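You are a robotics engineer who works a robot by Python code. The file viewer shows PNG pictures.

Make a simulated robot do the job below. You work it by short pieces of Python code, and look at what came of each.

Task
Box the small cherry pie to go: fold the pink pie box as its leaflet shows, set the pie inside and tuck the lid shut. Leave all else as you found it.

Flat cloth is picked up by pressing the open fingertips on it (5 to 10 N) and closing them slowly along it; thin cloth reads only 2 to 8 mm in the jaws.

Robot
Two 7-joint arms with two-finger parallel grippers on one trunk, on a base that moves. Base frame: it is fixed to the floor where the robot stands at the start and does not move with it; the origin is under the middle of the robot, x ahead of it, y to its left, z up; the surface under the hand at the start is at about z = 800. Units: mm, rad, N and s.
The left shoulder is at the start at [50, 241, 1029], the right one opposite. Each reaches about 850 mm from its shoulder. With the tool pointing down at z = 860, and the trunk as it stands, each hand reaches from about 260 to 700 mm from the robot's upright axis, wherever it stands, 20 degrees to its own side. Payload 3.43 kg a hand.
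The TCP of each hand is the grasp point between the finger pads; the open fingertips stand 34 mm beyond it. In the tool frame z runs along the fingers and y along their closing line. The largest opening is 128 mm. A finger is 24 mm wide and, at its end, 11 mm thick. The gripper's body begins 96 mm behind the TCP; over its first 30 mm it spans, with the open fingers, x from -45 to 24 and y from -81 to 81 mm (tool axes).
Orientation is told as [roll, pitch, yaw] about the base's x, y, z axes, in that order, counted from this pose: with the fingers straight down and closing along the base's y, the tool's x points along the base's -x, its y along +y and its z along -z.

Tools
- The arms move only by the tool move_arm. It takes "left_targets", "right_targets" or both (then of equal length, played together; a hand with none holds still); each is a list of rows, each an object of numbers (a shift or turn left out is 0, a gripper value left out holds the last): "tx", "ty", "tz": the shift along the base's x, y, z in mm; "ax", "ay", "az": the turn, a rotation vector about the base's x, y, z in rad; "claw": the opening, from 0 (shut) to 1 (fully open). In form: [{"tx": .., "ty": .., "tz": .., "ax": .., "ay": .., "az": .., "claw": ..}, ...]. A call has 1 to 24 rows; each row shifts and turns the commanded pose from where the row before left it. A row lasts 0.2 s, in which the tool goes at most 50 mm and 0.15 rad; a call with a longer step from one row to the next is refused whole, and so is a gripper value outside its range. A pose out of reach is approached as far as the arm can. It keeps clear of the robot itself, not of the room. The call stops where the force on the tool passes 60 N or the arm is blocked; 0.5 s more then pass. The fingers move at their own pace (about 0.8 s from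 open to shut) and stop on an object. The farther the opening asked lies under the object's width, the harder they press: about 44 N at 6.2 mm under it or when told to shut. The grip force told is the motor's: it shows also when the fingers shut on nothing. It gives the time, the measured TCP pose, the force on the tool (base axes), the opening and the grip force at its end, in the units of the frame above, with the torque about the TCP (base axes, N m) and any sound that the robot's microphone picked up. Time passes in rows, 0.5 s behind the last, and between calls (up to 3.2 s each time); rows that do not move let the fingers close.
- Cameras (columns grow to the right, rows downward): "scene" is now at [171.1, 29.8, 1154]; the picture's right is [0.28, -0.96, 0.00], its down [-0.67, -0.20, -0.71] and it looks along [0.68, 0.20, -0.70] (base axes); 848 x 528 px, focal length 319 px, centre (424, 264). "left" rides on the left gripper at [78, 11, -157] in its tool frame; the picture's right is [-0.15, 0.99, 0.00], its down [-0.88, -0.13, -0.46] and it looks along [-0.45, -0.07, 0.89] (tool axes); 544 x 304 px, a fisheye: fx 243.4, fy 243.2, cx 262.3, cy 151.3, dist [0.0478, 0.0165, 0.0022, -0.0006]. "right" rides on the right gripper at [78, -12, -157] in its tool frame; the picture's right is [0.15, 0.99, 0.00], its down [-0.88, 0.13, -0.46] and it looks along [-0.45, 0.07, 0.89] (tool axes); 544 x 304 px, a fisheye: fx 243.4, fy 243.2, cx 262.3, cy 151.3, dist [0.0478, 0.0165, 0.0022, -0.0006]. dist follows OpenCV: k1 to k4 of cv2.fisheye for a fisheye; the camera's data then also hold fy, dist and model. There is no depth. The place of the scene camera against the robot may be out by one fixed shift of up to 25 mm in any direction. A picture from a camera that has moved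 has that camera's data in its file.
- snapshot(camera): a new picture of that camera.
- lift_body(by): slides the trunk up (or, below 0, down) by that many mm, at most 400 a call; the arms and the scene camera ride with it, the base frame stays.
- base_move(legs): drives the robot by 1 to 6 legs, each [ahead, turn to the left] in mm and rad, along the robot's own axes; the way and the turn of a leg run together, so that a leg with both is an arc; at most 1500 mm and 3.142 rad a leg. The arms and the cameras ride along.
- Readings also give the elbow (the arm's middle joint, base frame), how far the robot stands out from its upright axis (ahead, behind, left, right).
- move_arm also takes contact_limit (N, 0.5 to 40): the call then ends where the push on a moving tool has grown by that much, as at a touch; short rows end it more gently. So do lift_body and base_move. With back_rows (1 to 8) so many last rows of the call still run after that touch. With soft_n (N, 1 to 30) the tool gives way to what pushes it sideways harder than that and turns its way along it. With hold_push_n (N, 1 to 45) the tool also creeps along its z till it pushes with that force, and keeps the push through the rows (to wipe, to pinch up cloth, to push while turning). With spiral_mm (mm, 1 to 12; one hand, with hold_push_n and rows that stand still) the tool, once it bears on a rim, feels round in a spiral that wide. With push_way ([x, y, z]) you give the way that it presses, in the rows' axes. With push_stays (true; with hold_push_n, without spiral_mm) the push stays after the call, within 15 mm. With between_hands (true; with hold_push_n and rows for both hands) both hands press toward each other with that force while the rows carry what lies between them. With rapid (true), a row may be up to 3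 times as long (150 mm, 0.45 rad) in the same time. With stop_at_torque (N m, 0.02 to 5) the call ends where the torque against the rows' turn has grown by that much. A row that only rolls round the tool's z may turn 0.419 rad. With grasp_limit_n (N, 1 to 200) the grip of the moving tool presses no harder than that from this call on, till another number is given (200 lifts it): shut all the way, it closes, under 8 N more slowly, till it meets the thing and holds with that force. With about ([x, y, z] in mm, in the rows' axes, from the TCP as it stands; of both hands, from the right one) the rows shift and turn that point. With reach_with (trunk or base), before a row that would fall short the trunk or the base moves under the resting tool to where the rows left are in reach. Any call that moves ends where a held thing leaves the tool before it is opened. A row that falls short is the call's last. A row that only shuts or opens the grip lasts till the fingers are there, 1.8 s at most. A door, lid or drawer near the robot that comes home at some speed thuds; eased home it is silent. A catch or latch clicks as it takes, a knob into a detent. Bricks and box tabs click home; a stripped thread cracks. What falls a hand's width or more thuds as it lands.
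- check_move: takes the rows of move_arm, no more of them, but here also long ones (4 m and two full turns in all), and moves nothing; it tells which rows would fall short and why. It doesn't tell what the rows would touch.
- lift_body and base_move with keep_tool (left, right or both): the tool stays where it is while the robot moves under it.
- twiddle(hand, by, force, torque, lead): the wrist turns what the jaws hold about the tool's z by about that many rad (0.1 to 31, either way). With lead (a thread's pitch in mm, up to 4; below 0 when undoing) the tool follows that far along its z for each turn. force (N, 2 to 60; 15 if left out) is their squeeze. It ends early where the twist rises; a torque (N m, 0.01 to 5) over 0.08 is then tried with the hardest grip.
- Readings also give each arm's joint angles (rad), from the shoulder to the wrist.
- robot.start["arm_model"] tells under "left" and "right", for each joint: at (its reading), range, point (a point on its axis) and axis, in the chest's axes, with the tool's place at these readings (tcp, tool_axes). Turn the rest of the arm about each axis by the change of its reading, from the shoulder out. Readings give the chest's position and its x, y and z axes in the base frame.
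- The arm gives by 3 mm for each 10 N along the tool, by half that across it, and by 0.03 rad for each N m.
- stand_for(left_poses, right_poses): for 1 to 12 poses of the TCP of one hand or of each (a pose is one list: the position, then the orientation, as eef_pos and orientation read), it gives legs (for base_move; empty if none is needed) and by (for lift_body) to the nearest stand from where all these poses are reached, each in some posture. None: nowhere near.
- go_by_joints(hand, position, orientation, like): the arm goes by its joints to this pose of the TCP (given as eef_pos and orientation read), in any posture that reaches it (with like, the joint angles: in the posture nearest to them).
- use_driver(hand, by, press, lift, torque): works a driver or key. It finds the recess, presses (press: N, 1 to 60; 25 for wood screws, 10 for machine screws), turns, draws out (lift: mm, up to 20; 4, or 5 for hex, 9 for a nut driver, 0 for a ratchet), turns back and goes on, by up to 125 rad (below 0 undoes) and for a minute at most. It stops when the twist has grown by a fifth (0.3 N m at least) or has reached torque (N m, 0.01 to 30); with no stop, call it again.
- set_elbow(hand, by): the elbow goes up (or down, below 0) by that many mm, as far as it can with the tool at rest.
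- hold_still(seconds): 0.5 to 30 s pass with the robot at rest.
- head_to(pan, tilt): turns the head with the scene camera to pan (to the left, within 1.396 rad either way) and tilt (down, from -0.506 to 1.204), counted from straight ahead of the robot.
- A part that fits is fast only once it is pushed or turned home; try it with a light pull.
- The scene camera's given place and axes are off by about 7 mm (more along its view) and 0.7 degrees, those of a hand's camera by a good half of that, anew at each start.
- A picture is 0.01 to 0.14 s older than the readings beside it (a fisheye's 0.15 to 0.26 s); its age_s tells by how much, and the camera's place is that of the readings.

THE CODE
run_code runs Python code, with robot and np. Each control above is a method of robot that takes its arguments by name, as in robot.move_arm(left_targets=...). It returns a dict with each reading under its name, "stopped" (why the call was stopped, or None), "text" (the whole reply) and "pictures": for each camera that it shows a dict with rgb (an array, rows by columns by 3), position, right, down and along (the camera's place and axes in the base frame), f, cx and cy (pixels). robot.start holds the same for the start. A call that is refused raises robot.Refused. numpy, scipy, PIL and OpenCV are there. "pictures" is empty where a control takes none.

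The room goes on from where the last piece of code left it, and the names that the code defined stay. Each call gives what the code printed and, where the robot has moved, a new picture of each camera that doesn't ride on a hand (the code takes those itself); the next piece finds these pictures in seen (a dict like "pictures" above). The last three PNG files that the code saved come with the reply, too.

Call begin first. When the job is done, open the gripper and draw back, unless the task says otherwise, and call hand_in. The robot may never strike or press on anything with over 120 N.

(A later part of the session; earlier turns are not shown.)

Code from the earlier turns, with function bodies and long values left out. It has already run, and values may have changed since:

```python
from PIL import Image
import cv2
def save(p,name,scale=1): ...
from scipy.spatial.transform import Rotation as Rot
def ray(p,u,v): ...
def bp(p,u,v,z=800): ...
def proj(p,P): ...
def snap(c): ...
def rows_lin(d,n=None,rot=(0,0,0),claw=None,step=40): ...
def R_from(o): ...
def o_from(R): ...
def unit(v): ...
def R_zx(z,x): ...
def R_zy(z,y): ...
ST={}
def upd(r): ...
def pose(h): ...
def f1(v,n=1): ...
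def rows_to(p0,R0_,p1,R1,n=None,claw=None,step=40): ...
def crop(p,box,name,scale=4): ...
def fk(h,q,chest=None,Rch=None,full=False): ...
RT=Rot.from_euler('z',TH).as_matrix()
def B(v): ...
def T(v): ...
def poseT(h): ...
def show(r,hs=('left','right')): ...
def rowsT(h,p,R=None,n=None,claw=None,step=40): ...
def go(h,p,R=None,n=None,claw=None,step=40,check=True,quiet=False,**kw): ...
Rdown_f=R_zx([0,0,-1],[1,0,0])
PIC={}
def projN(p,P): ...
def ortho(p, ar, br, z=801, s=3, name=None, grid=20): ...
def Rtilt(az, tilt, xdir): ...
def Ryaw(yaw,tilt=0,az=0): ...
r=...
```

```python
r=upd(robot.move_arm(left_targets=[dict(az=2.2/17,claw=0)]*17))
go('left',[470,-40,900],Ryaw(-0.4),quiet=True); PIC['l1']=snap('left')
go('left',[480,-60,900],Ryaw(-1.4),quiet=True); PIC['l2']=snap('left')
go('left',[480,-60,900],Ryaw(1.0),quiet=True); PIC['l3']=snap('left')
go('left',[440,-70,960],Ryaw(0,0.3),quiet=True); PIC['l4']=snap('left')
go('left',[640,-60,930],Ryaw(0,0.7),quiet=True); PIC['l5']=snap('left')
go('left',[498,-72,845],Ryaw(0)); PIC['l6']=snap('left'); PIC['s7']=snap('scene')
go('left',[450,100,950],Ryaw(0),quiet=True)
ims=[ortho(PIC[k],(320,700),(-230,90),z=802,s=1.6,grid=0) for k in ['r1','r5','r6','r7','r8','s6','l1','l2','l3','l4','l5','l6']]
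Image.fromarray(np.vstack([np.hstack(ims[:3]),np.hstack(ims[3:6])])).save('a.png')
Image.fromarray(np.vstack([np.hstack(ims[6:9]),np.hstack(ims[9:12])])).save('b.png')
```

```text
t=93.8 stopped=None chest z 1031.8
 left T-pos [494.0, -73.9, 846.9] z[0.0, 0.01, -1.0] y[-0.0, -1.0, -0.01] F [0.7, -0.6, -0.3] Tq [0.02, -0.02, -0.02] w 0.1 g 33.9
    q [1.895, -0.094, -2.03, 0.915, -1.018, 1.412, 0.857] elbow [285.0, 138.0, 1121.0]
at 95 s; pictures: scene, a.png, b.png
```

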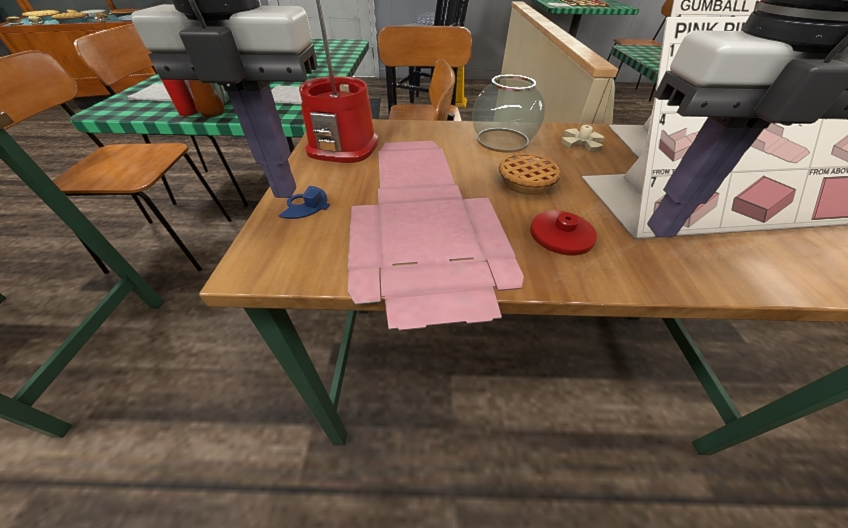

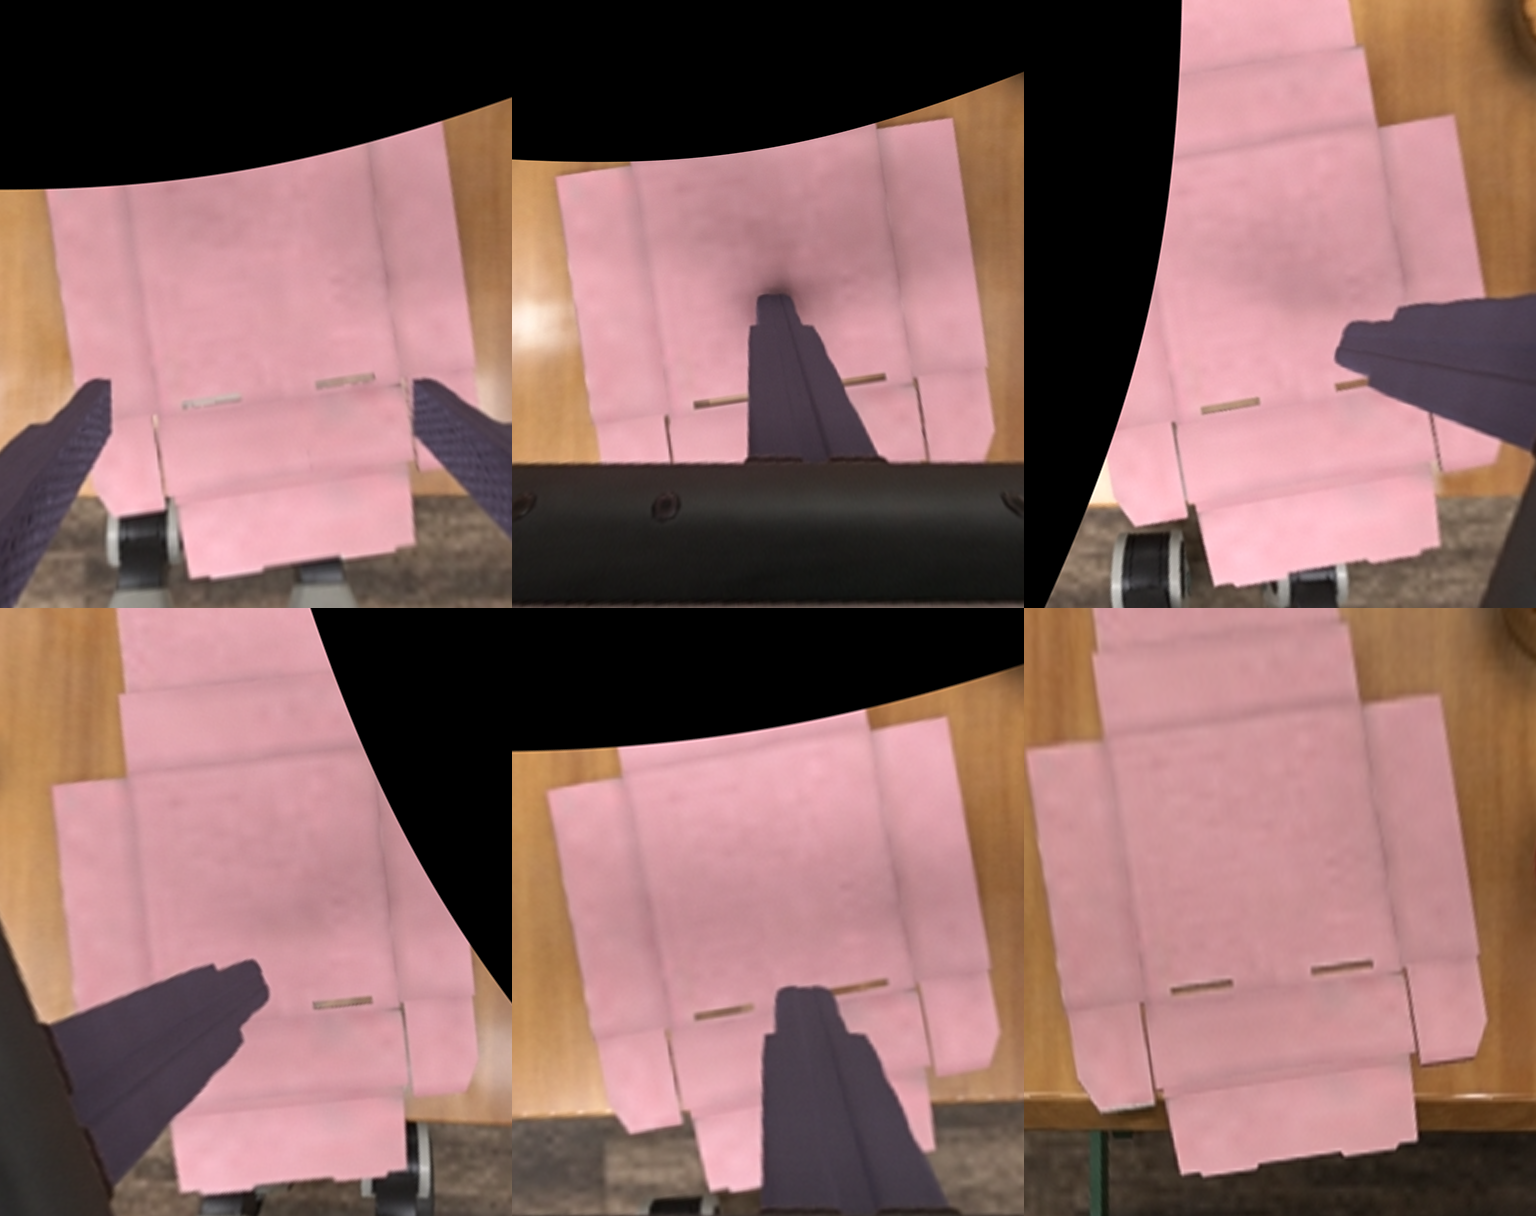

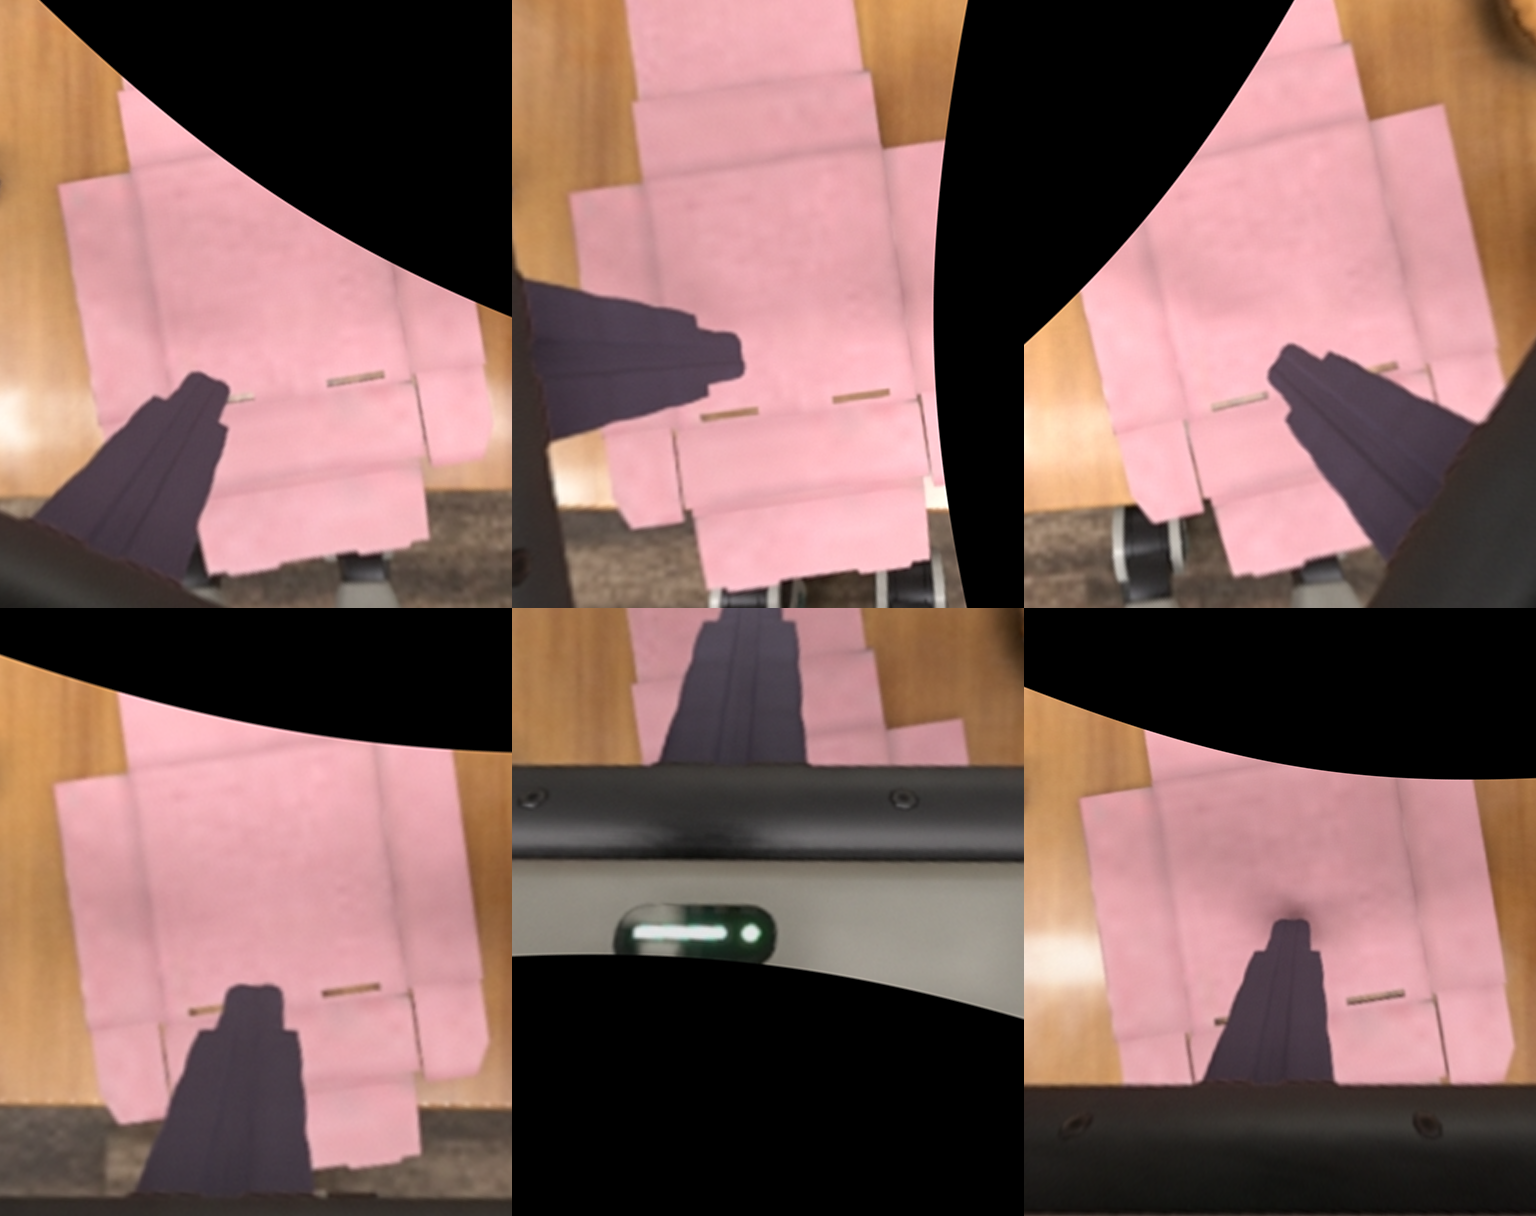

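```python
def still(t=0.8):
    return upd(robot.hold_still(seconds=t))
def gs(h,p,R,key):
    r=go(h,p,R,quiet=True); a=poseT(h)[0]; r=still(1.0); PIC[key]=snap(h); PIC[key]['tool']=pose(h); print(key,f1(a-np.array(p)),f1(poseT(h)[0]-np.array(p)))
PIC={}
gs('left',[470,-40,900],Ryaw(-0.4),'l1')
gs('left',[480,-60,900],Ryaw(-1.4),'l2')
gs('left',[480,-60,900],Ryaw(1.0),'l3')
gs('left',[440,-70,960],Ryaw(0,0.3),'l4')
gs('left',[640,-60,930],Ryaw(0,0.7),'l5')
gs('left',[498,-72,850],Ryaw(0),'l6'); PIC['s1']=snap('scene')
go('left',[430,150,950],Ryaw(0),quiet=True)
gs('right',[470,-80,900],Ryaw(0.3),'r1')
gs('right',[480,-100,900],Ryaw(1.3),'r2')
gs('right',[480,-80,900],Ryaw(-1.1),'r3')
gs('right',[440,-80,960],Ryaw(0,0.3),'r4')
gs('right',[670,-60,930],Ryaw(0,0.75),'r5')
gs('right',[498,-72,850],Ryaw(0),'r6')
go('right',[400,-330,950],quiet=True); still(); PIC['s2']=snap('scene')
ims=[ortho(PIC[k],(320,700),(-230,90),z=802,s=1.6,grid=0) for k in ['r1','r2','r3','r4','r6','s2','l1','l2','l3','l4','l6','s1']]
Image.fromarray(np.vstack([np.hstack(ims[:3]),np.hstack(ims[3:6])])).save('a.png')
Image.fromarray(np.vstack([np.hstack(ims[6:9]),np.hstack(ims[9:12])])).save('b.png')
```

```text
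l1 [1.7, 0.1, 2.4] [1.8, 0.2, 2.4]
l2 [0.4, -1.2, -0.4] [-0.0, -1.2, -1.2]
l3 [1.5, -0.8, 1.5] [1.4, -0.6, 1.8]
l4 [-0.5, -0.1, -0.4] [-0.3, -0.1, -0.6]
l5 [2.3, 1.2, 0.6] [2.0, 1.3, 1.1]
l6 [-1.2, 2.2, 0.8] [-1.4, 1.9, 0.7]
r1 [-4.5, -1.8, 0.1] [-4.4, -2.2, 0.5]
r2 [3.1, 1.6, -1.7] [3.0, 1.8, -1.9]
r3 [0.0, -1.3, 0.6] [-0.4, -1.5, 0.7]
r4 [1.8, 1.0, 0.4] [1.5, 1.0, -0.1]
r5 [2.3, -1.0, -0.3] [2.4, -1.1, -0.1]
r6 [-1.1, 3.0, 1.5] [-1.3, 2.6, 1.5]
at 138 s; pictures: scene, a.png, b.png
```

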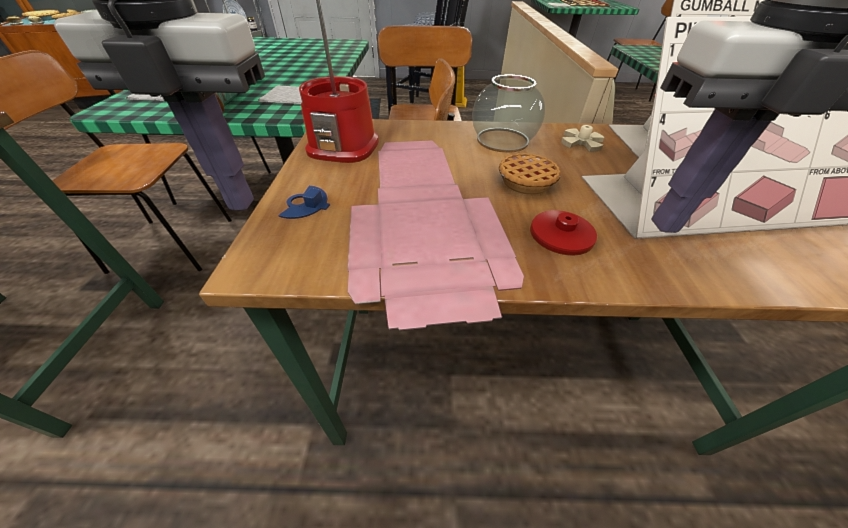

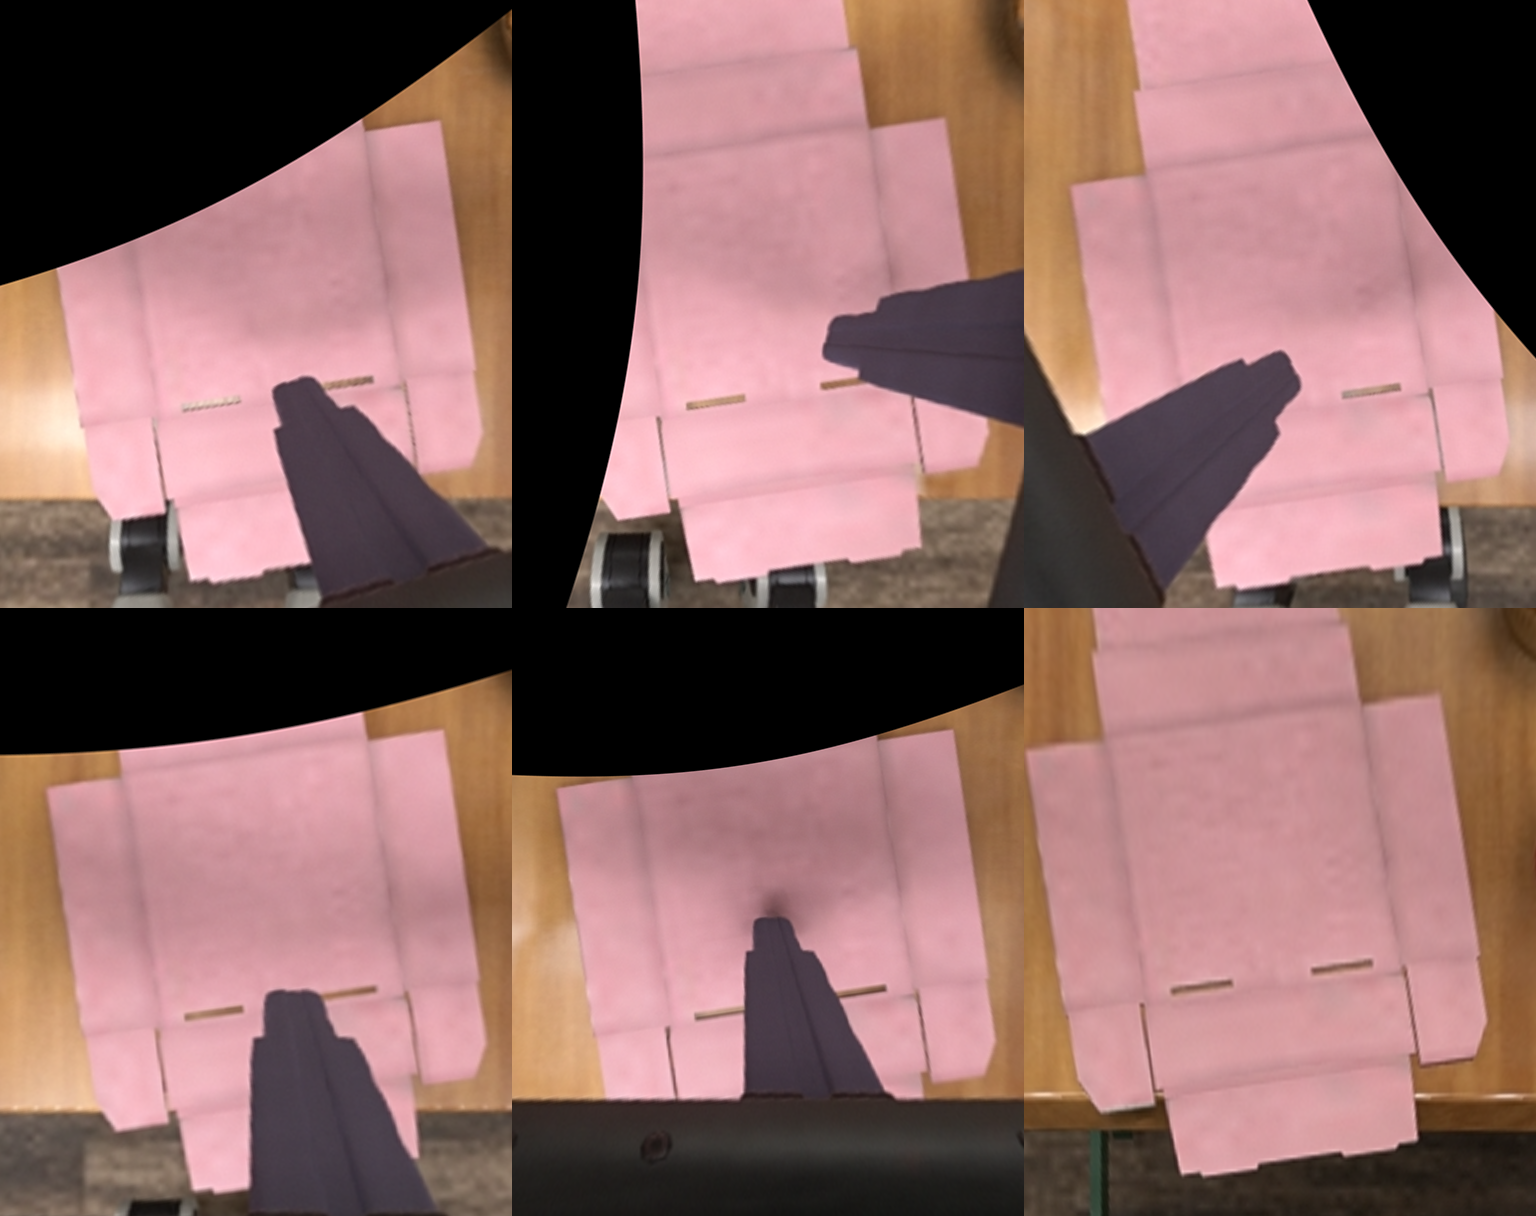

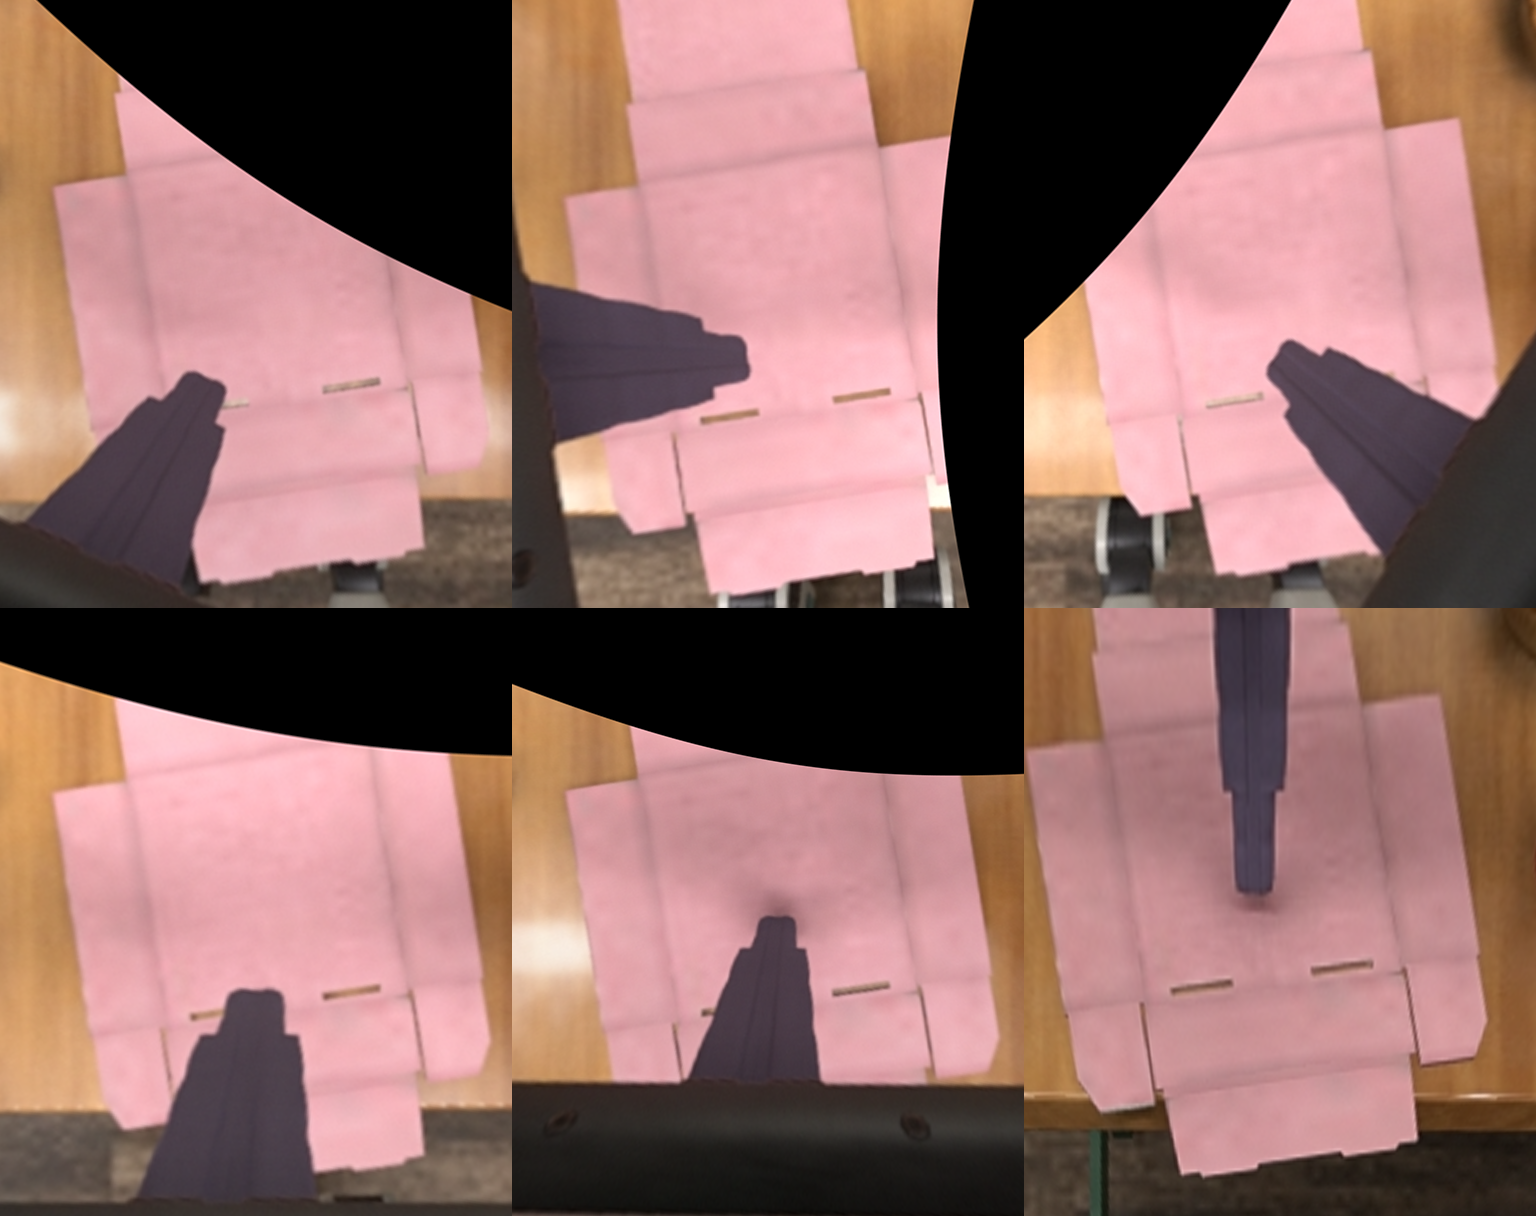

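```python
from scipy.optimize import least_squares
from scipy.ndimage import map_coordinates
CAL={'left':np.zeros(6),'right':np.zeros(6),'scene':np.zeros(6)}
def camof(k): return {'l':'left','r':'right','s':'scene'}[k[0]]
def corr(p,c):
    Rc=np.column_stack([p['right'],p['down'],p['along']])
    q=dict(p); q['position']=np.array(p['position'])+Rc@c[:3]
    R2=Rc@Rot.from_rotvec(c[3:]/100).as_matrix(); q['right'],q['down'],q['along']=R2.T
    return q
names=['S','Lb','E','Wi','I','Wb','Wl','Te']
x0=np.array([450,-84,0.135, 127,158,59,73,104,77,73.5,409.])
def edges(x):
    S,Lb,E,Wi,I,Wb,Wl,Te=x[3:11]; out=[]
    for s in (1,-1):
        out+=[(u,s*S,0,s) for u in np.linspace(8,150,16)]
        out+=[(Lb,s*v,1,0) for v in np.linspace(86,120,8)]
        out+=[(-E,s*v,-1,0) for v in np.linspace(85,106,6)]
        out+=[(u,s*Wi,0,s) for u in np.linspace(-66,-98,8)]
        out+=[(u,s*Wb,0,s) for u in np.linspace(168,204,6)]
        out+=[(u,s*Wl,0,s) for u in np.linspace(220,360,14)]
    out+=[(-I,v,-1,0) for v in np.linspace(-18,18,8)]
    out+=[(Te,v,1,0) for v in np.linspace(-48,48,12)]
    e=np.array(out); c,s=np.cos(x[2]),np.sin(x[2]); M=np.array([[c,-s],[s,c]])
    P=np.column_stack([e[:,:2]@M.T+x[:2],np.full(len(e),801.5)])@RT.T
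    N=np.column_stack([e[:,2:]@M.T,np.zeros(len(e))])@RT.T
    return P,N
def samp(img,uv):
    return np.stack([map_coordinates(img[...,c].astype(float),[uv[...,1]-0.5,uv[...,0]-0.5],order=1,cval=-1000) for c in range(3)],-1)
def find_edges(p,P,N,rng):
    t=np.arange(-rng-3,rng+3.01,0.25)
    uv=projN(p,P[:,None]+N[:,None]*t[None,:,None]); C=samp(p['rgb'],uv)
    obs=[]
    for i in range(len(P)):
        c=C[i]
        if c.min()<0: continue
        b=c[:,2]; g=b[:-8]-b[8:]; j=int(np.argmax(g[8:-8]))+8+4
        cin=c[max(j-11,0)]; co=c[min(j+11,len(c)-1)]
        if cin[2]-co[2]<40 or cin[0]-cin[1]<30 or cin[2]<cin[1]-5: continue
        if co[2]>co[1]-4: continue
        mid=(cin[2]+co[2])/2; jj=[k for k in range(max(j-8,0),min(j+8,len(b)-1)) if b[k]>=mid>b[k+1]]
        if not jj: continue
        k=jj[0]; f=(b[k]-mid)/(b[k]-b[k+1]); obs.append((i,*(uv[i,k]*(1-f)+uv[i,k+1]*f)))
    return np.array(obs)
keys=['l1','l2','l3','l4','l5','l6','r1','r2','r3','r4','r5','r6','s2']
X=np.concatenate([x0,np.zeros(18)])
X[23:26]=[5,8,12]
def cc(X,k): i={'l':11,'r':17,'s':23}[k[0]]; return X[i:i+6]
for it,rng in enumerate([14,9,5,3,3]):
    P,N=edges(X); OB={k:find_edges(corr(PIC[k],cc(X,k)),P,N,rng) for k in keys}
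    def res(X):
        P,N=edges(X); out=[]
        for k in keys:
            o=OB[k]
            if len(o)==0: continue
            i=o[:,0].astype(int); q=corr(PIC[k],cc(X,k))
            Tn=np.cross(N[i],[0,0,1]); a=projN(q,P[i]); d=projN(q,P[i]+Tn)-a; d/=np.linalg.norm(d,axis=1)[:,None]
            e=o[:,1:]-a; out.append(e[:,0]*d[:,1]-e[:,1]*d[:,0])
        pr=np.concatenate([X[11:14]/3,X[14:17]/0.6,X[17:20]/3,X[20:23]/0.6,X[23:26]/15,X[26:29]/1.0])*0.7
        return np.concatenate(out+[pr])
    so=least_squares(res,X,loss='soft_l1',f_scale=0.5); X=so.x
    print(it,{k:len(OB[k]) for k in keys},np.median(abs(so.fun)).round(3))
print(f1(X[:3],3),dict(zip(names,f1(X[3:11]))))
print(f1(X[11:17],2),f1(X[17:23],2),f1(X[23:29],2))
CAL={'left':X[11:17].copy(),'right':X[17:23].copy(),'scene':X[23:29].copy()}
ims=[ortho(corr(PIC[k],cc(X,k)),(320,700),(-230,90),z=801.5,s=1.6,grid=20) for k in ['r1','r2','r3','l2','l3','s2']]
Image.fromarray(np.vstack([np.hstack(ims[:3]),np.hstack(ims[3:6])])).save('a.png')
```

```text
0 {'l1': 46, 'l2': 82, 'l3': 59, 'l4': 58, 'l5': 58, 'l6': 34, 'r1': 40, 'r2': 72, 'r3': 65, 'r4': 74, 'r5': 39, 'r6': 33, 's2': 64} 0.311
1 {'l1': 43, 'l2': 90, 'l3': 58, 'l4': 61, 'l5': 56, 'l6': 35, 'r1': 43, 'r2': 69, 'r3': 62, 'r4': 76, 'r5': 36, 'r6': 33, 's2': 109} 0.317
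2 {'l1': 39, 'l2': 79, 'l3': 57, 'l4': 59, 'l5': 52, 'l6': 39, 'r1': 41, 'r2': 61, 'r3': 61, 'r4': 69, 'r5': 34, 'r6': 36, 's2': 100} 0.344
3 {'l1': 34, 'l2': 64, 'l3': 54, 'l4': 53, 'l5': 47, 'l6': 40, 'r1': 41, 'r2': 51, 'r3': 56, 'r4': 61, 'r5': 30, 'r6': 41, 's2': 87} 0.436
4 {'l1': 30, 'l2': 56, 'l3': 48, 'l4': 44, 'l5': 41, 'l6': 32, 'r1': 34, 'r2': 42, 'r3': 48, 'r4': 53, 'r5': 23, 'r6': 33, 's2': 74} 0.527
[303.937, -103.563, 0.149] {'S': 122.8, 'Lb': 302.8, 'E': -85.3, 'Wi': -887.0, 'I': -41.0, 'Wb': -389.7, 'Wl': 73.4, 'Te': 549.9}
[-0.45, 3.86, -0.54, 0.29, -1.68, -0.01] [-3.2, 0.76, 1.64, -0.3, -0.03, -0.12] [14.44, 16.58, 16.09, 0.72, 0.57, -0.07]
at 138 s; pictures: a.png
```

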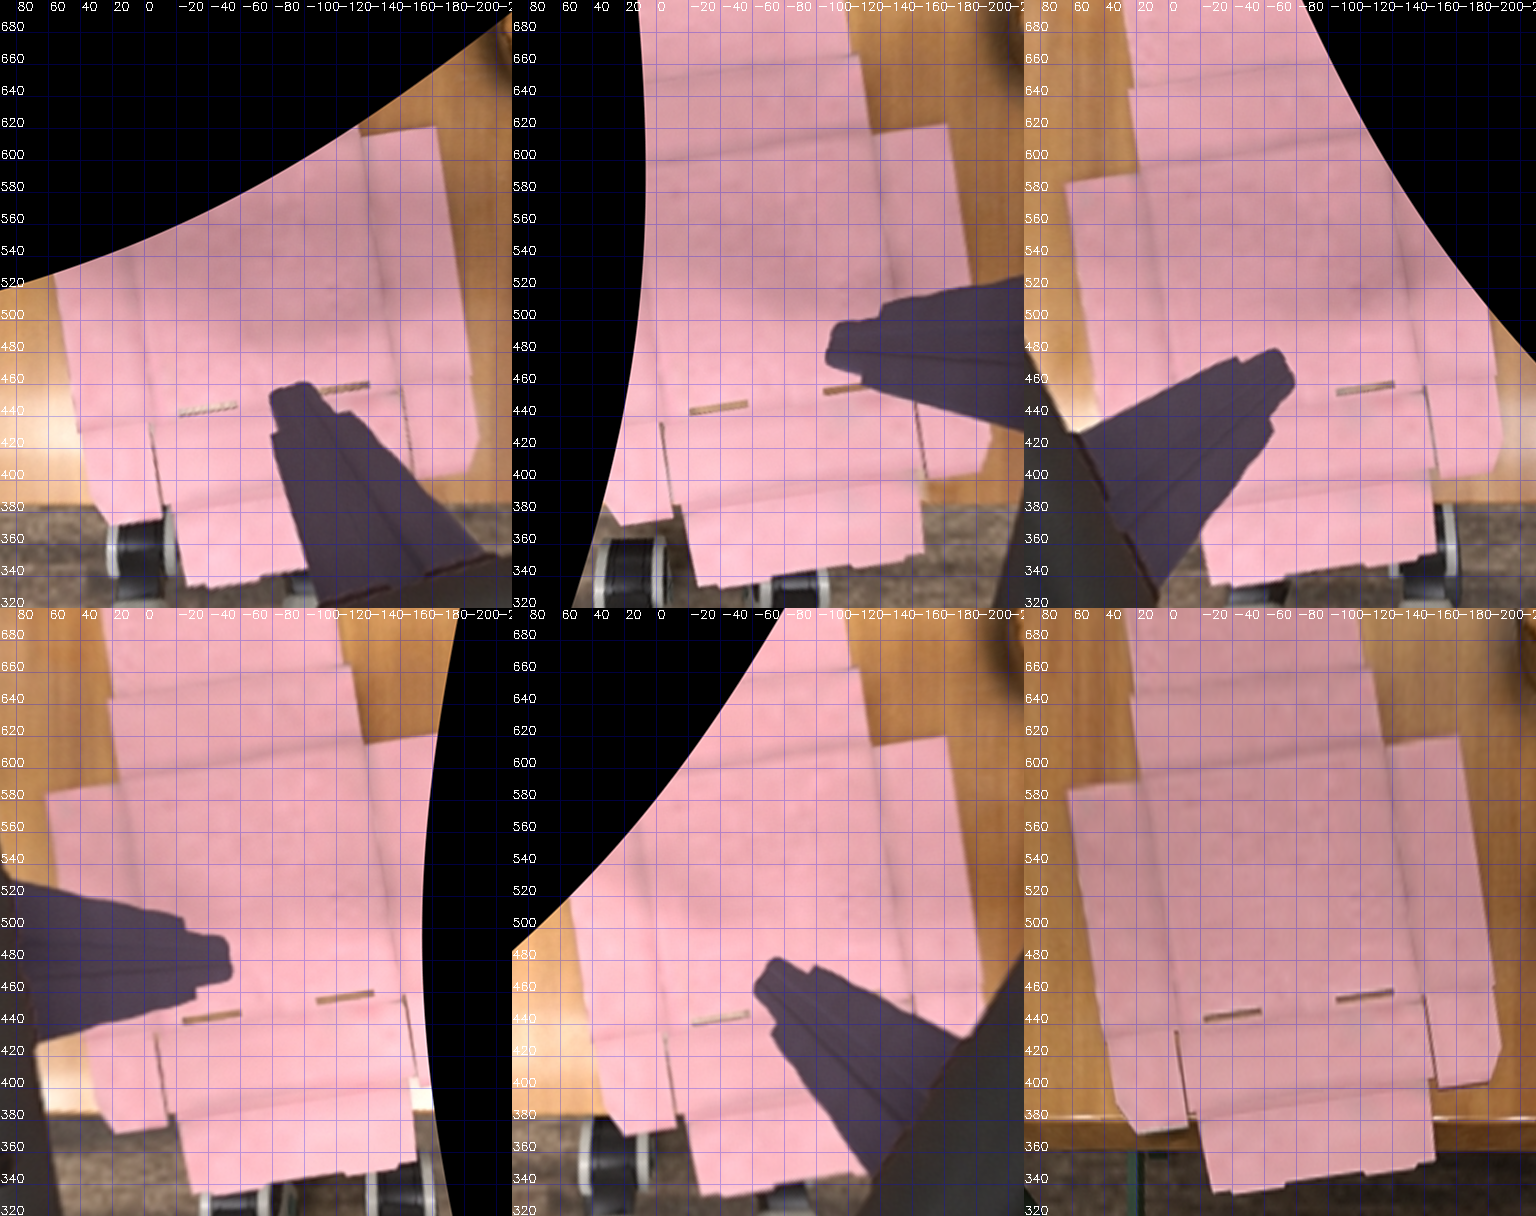

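```python
x0=np.array([445,-81,0.149, 123,158,59,72,103,76,73.4,405.])
X[:11]=x0
for it,rng in enumerate([7,5,3,3]):
    P,N=edges(X); OB={k:find_edges(corr(PIC[k],cc(X,k)),P,N,rng) for k in keys}
    def res(X):
        P,N=edges(X); out=[]
        for k in keys:
            o=OB[k]
            if len(o)==0: continue
            i=o[:,0].astype(int); q=corr(PIC[k],cc(X,k))
            Tn=np.cross(N[i],[0,0,1]); a=projN(q,P[i]); d=projN(q,P[i]+Tn)-a; d/=np.linalg.norm(d,axis=1)[:,None]
            e=o[:,1:]-a; out.append(e[:,0]*d[:,1]-e[:,1]*d[:,0])
        pr=np.concatenate([X[11:14]/3,X[14:17]/0.6,X[17:20]/3,X[20:23]/0.6,X[23:26]/15,X[26:29]/1.0,(X[3:11]-x0[3:11])/20,[(X[5]-59)*3]])*0.7
        return np.concatenate(out+[pr])
    so=least_squares(res,X,loss='soft_l1',f_scale=0.5); X=so.x
    print(it,{k:len(OB[k]) for k in keys},np.median(abs(so.fun)).round(3))
print(f1(X[:3],3),dict(zip(names,f1(X[3:11]))))
print(f1(X[11:17],2),f1(X[17:23],2),f1(X[23:29],2))
CAL={'left':X[11:17].copy(),'right':X[17:23].copy(),'scene':X[23:29].copy()}
def orthoB(p,box,ur,vr,z=801.5,s=3,name=None,grid=10):
    global RT
    A=np.arange(ur[1],ur[0],-1/s); Bb=np.arange(vr[1],vr[0],-1/s)
    vv,uu=np.meshgrid(Bb,A); c,sn=np.cos(box[2]),np.sin(box[2])
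    P=np.stack([box[0]+c*uu-sn*vv,box[1]+sn*uu+c*vv,np.full_like(uu,z)],-1)@RT.T
    uv=projN(p,P).astype(np.float32)
    im=np.ascontiguousarray(cv2.remap(p['rgb'],uv[...,0]-0.5,uv[...,1]-0.5,cv2.INTER_CUBIC))
    if grid:
        ov=im.copy()
        for a in range(int(np.ceil(ur[0]/grid))*grid,int(ur[1]),grid):
            y=int(round((ur[1]-a)*s)); cv2.line(ov,(0,y),(im.shape[1],y),(0,0,255),1)
            for I in (im,ov): cv2.putText(I,str(a),(0,y-2),0,0.35,(255,255,255),1)
        for b in range(int(np.ceil(vr[0]/grid))*grid,int(vr[1]),grid):
            x=int(round((vr[1]-b)*s)); cv2.line(ov,(x,0),(x,im.shape[0]),(0,0,255),1)
            for I in (im,ov): cv2.putText(I,str(b),(x+1,10),0,0.35,(255,255,255),1)
        im=cv2.addWeighted(im,0.85,ov,0.15,0)
    if name: Image.fromarray(im).save(name)
    return im
BOX=X[:3].copy()
orthoB(corr(PIC['s2'],CAL['scene']),BOX,(-115,60),(-135,135),s=5.5,name='a.png')
orthoB(corr(PIC['l2'],CAL['left']),BOX,(-115,230),(-135,135),s=4,name='b.png')
orthoB(corr(PIC['r5'],CAL['right']),BOX,(190,420),(-135,135),s=4,name='c.png')
```

```text
0 {'l1': 46, 'l2': 96, 'l3': 61, 'l4': 61, 'l5': 61, 'l6': 36, 'r1': 42, 'r2': 75, 'r3': 68, 'r4': 79, 'r5': 38, 'r6': 36, 's2': 114} 0.301
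1 {'l1': 45, 'l2': 95, 'l3': 62, 'l4': 60, 'l5': 59, 'l6': 36, 'r1': 43, 'r2': 74, 'r3': 71, 'r4': 78, 'r5': 39, 'r6': 38, 's2': 115} 0.292
2 {'l1': 46, 'l2': 94, 'l3': 62, 'l4': 61, 'l5': 59, 'l6': 38, 'r1': 44, 'r2': 76, 'r3': 72, 'r4': 78, 'r5': 39, 'r6': 43, 's2': 116} 0.299
3 {'l1': 45, 'l2': 95, 'l3': 62, 'l4': 61, 'l5': 58, 'l6': 38, 'r1': 44, 'r2': 75, 'r3': 72, 'r4': 78, 'r5': 39, 'r6': 42, 's2': 116} 0.293
[446.736, -82.751, 0.153] {'S': 124.4, 'Lb': 157.6, 'E': 59.0, 'Wi': 72.4, 'I': 103.4, 'Wb': 76.8, 'Wl': 72.4, 'Te': 404.4}
[-0.79, 5.01, 0.36, 0.39, -1.37, -0.23] [-2.71, 1.32, 2.81, -0.17, -0.04, -0.35] [15.78, 13.4, 12.84, 0.04, 0.39, -0.47]
at 138 s; pictures: a.png, b.png, c.png
```

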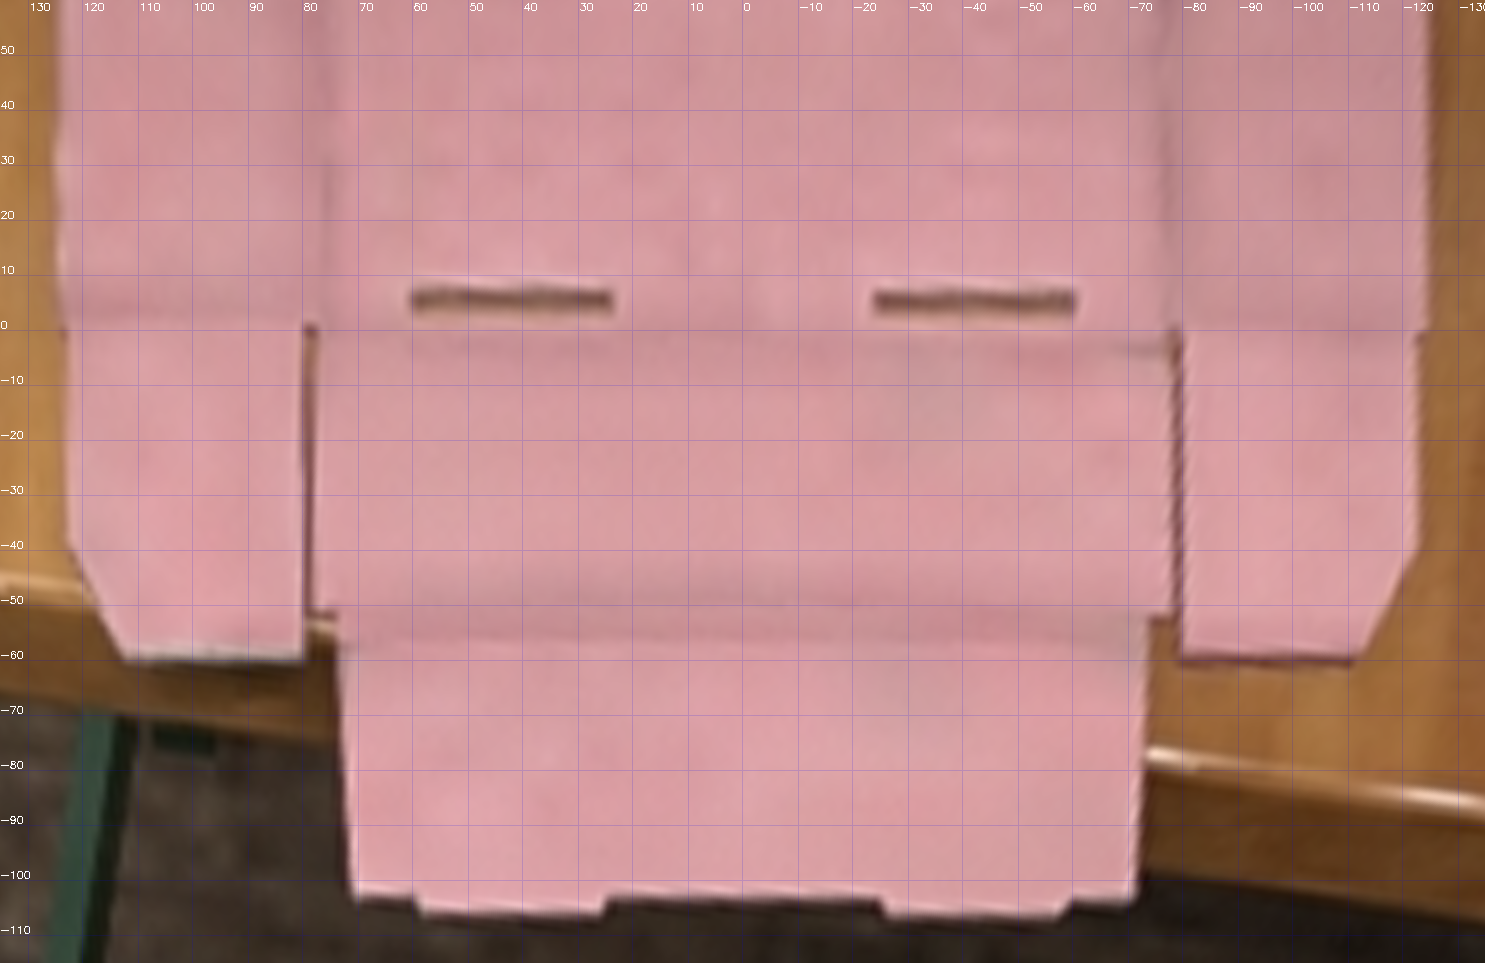

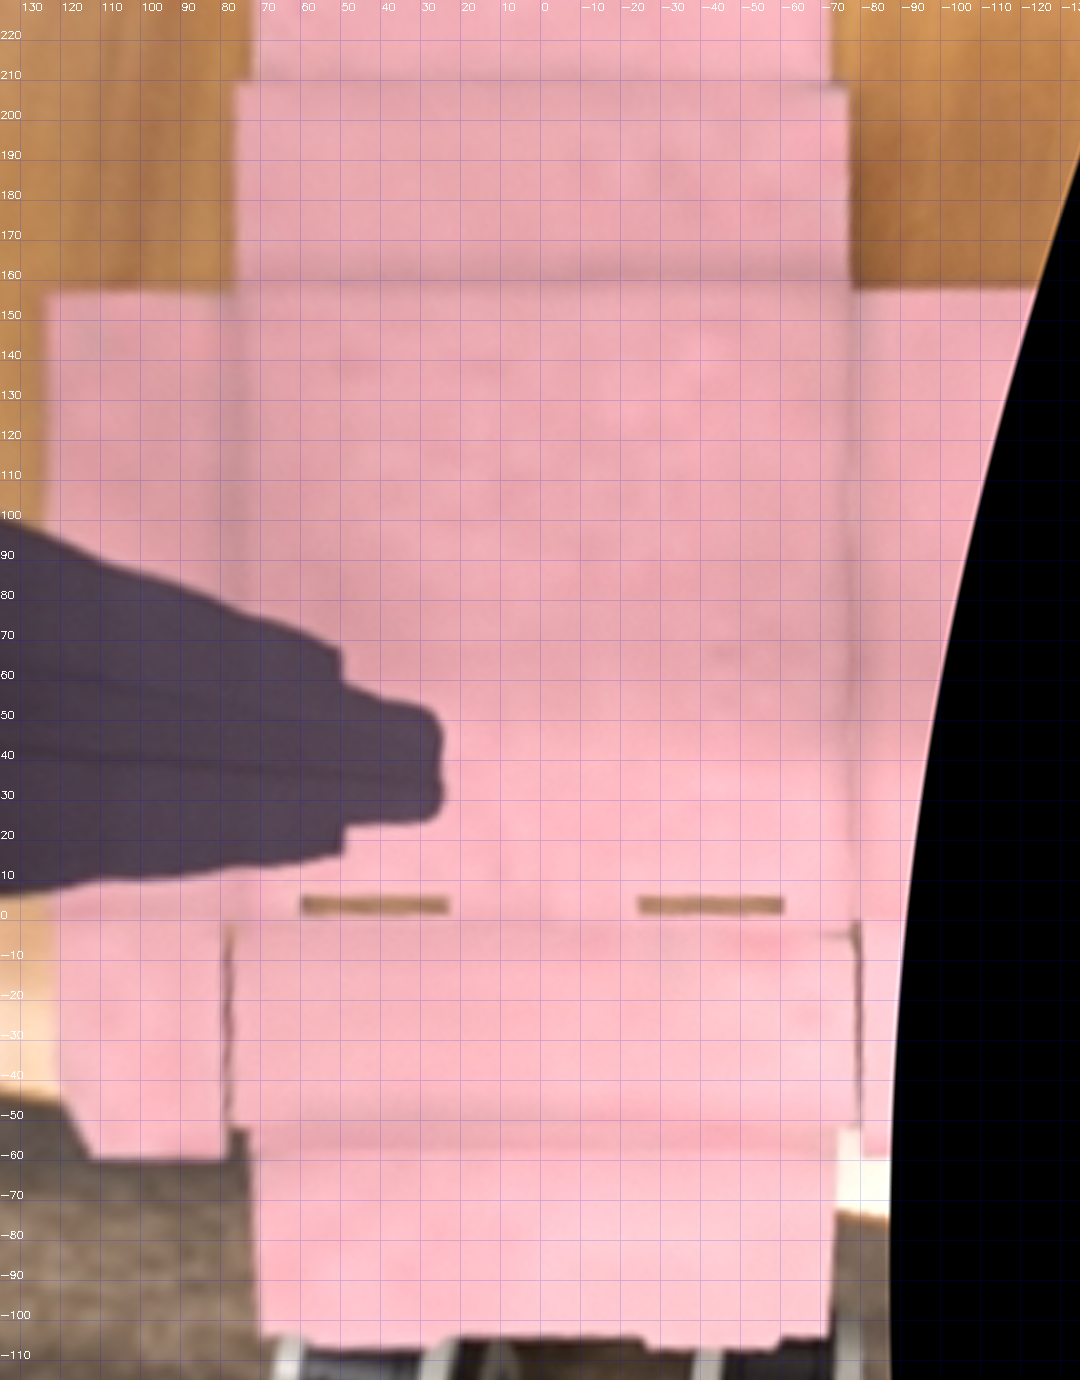

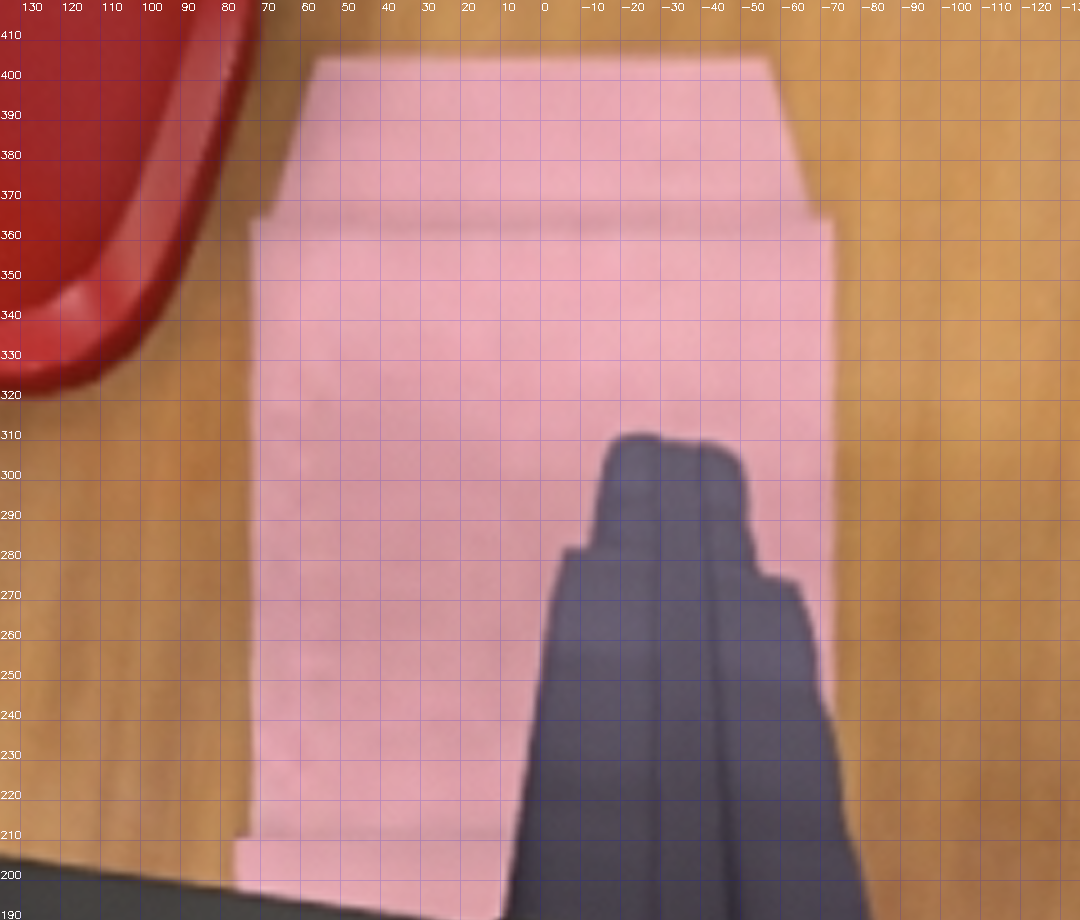

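```python
def snapc(c):
    p=snap(c); return corr(p,CAL[c])
def Rbox(box=None):
    box=BOX if box is None else box
    return Rot.from_euler('z',box[2]).as_matrix()
def bx(P,box=None):
    box=BOX if box is None else box
    return Rbox(box)@np.array(P,float)+np.array([box[0],box[1],800.])
def unbx(P,box=None):
    box=BOX if box is None else box
    return Rbox(box).T@(np.array(P,float)-np.array([box[0],box[1],800.]))
def fix(h,p,R,tol=0.8,n=2):
    for i in range(n):
        p0,Rc=poseT(h); e=np.array(p)-p0; rv=Rot.from_matrix(R@Rc.T).as_rotvec()
        if np.linalg.norm(e)<tol and np.linalg.norm(rv)<0.012: break
        if np.linalg.norm(e)>15: print('big error',e); break
        upd(robot.move_arm(**{h+'_targets':rows_lin(B(e),1,B(rv))+[{}]}))
    return poseT(h)[0]-np.array(p)
def gof(h,p,R,**kw):
    kw.setdefault('quiet',True)
    r=go(h,p,R,**kw)
    if r['stopped']: print('STOPPED',r['stopped']); return r
    e=fix(h,p,R); print(h,'err',f1(e)); return ST
R1=Rbox()@Ryaw(0)
gof('right',bx([50,0,55]),R1,claw=0.75)
r=upd(robot.move_arm(right_targets=rows_lin([0,0,-14],n=2)))
r=upd(robot.move_arm(right_targets=rows_lin([0,0,-10],n=10),contact_limit=3)); show(r,['right'])
# slide
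NEW=np.array([388,-65,0.])
p0,Rc=poseT('right'); pl=unbx(p0); p1=bx(pl,NEW)
rs=rows_lin(B(p1-p0),n=14,rot=[0,0,-BOX[2]])
r=upd(robot.move_arm(right_targets=[{},{}]+rs,hold_push_n=4)); show(r,['right'])
r=upd(robot.move_arm(right_targets=rows_lin([0,0,50],n=3))); still()
ps=snapc('scene'); orthoB(ps,NEW,(-115,230),(-135,135),s=3,name='a.png')
```

```text
right err [1.0, 0.1, -2.6]
t=144.2 stopped=stopped in row 5 (right hand): the force on the tool changed by as much as was asked; the commanded pose now lies on the row's line, as far along as the tool got chest z 1029.4
 right T-pos [496.7, -78.4, 836.5] z[-0.0, -0.0, -1.0] y[0.15, -0.99, 0.0] F [0.3, -1.0, 1.1] Tq [-0.04, -0.0, -0.01] w 96.2 g 0.2
    q [1.847, 0.093, -1.925, 1.07, -1.168, 1.429, 0.773] elbow [304.0, -306.0, 1108.0]
  >> stopped in row 5 (right hand): the force on the tool changed by as much as was asked; the commanded pose now lies on the row's line, as far along as the tool got
t=147.9 stopped=None chest z 1029.5
 right T-pos [439.0, -68.4, 837.4] z[0.01, 0.0, -1.0] y[0.0, -1.0, 0.0] F [1.0, -0.6, 4.0] Tq [0.03, -0.01, 0.0] w 96.1 g 0.1
    q [1.922, 0.162, -1.934, 1.384, -1.171, 1.353, 1.141] elbow [297.0, -331.0, 1129.0]
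at 150 s; pictures: scene, a.png
```

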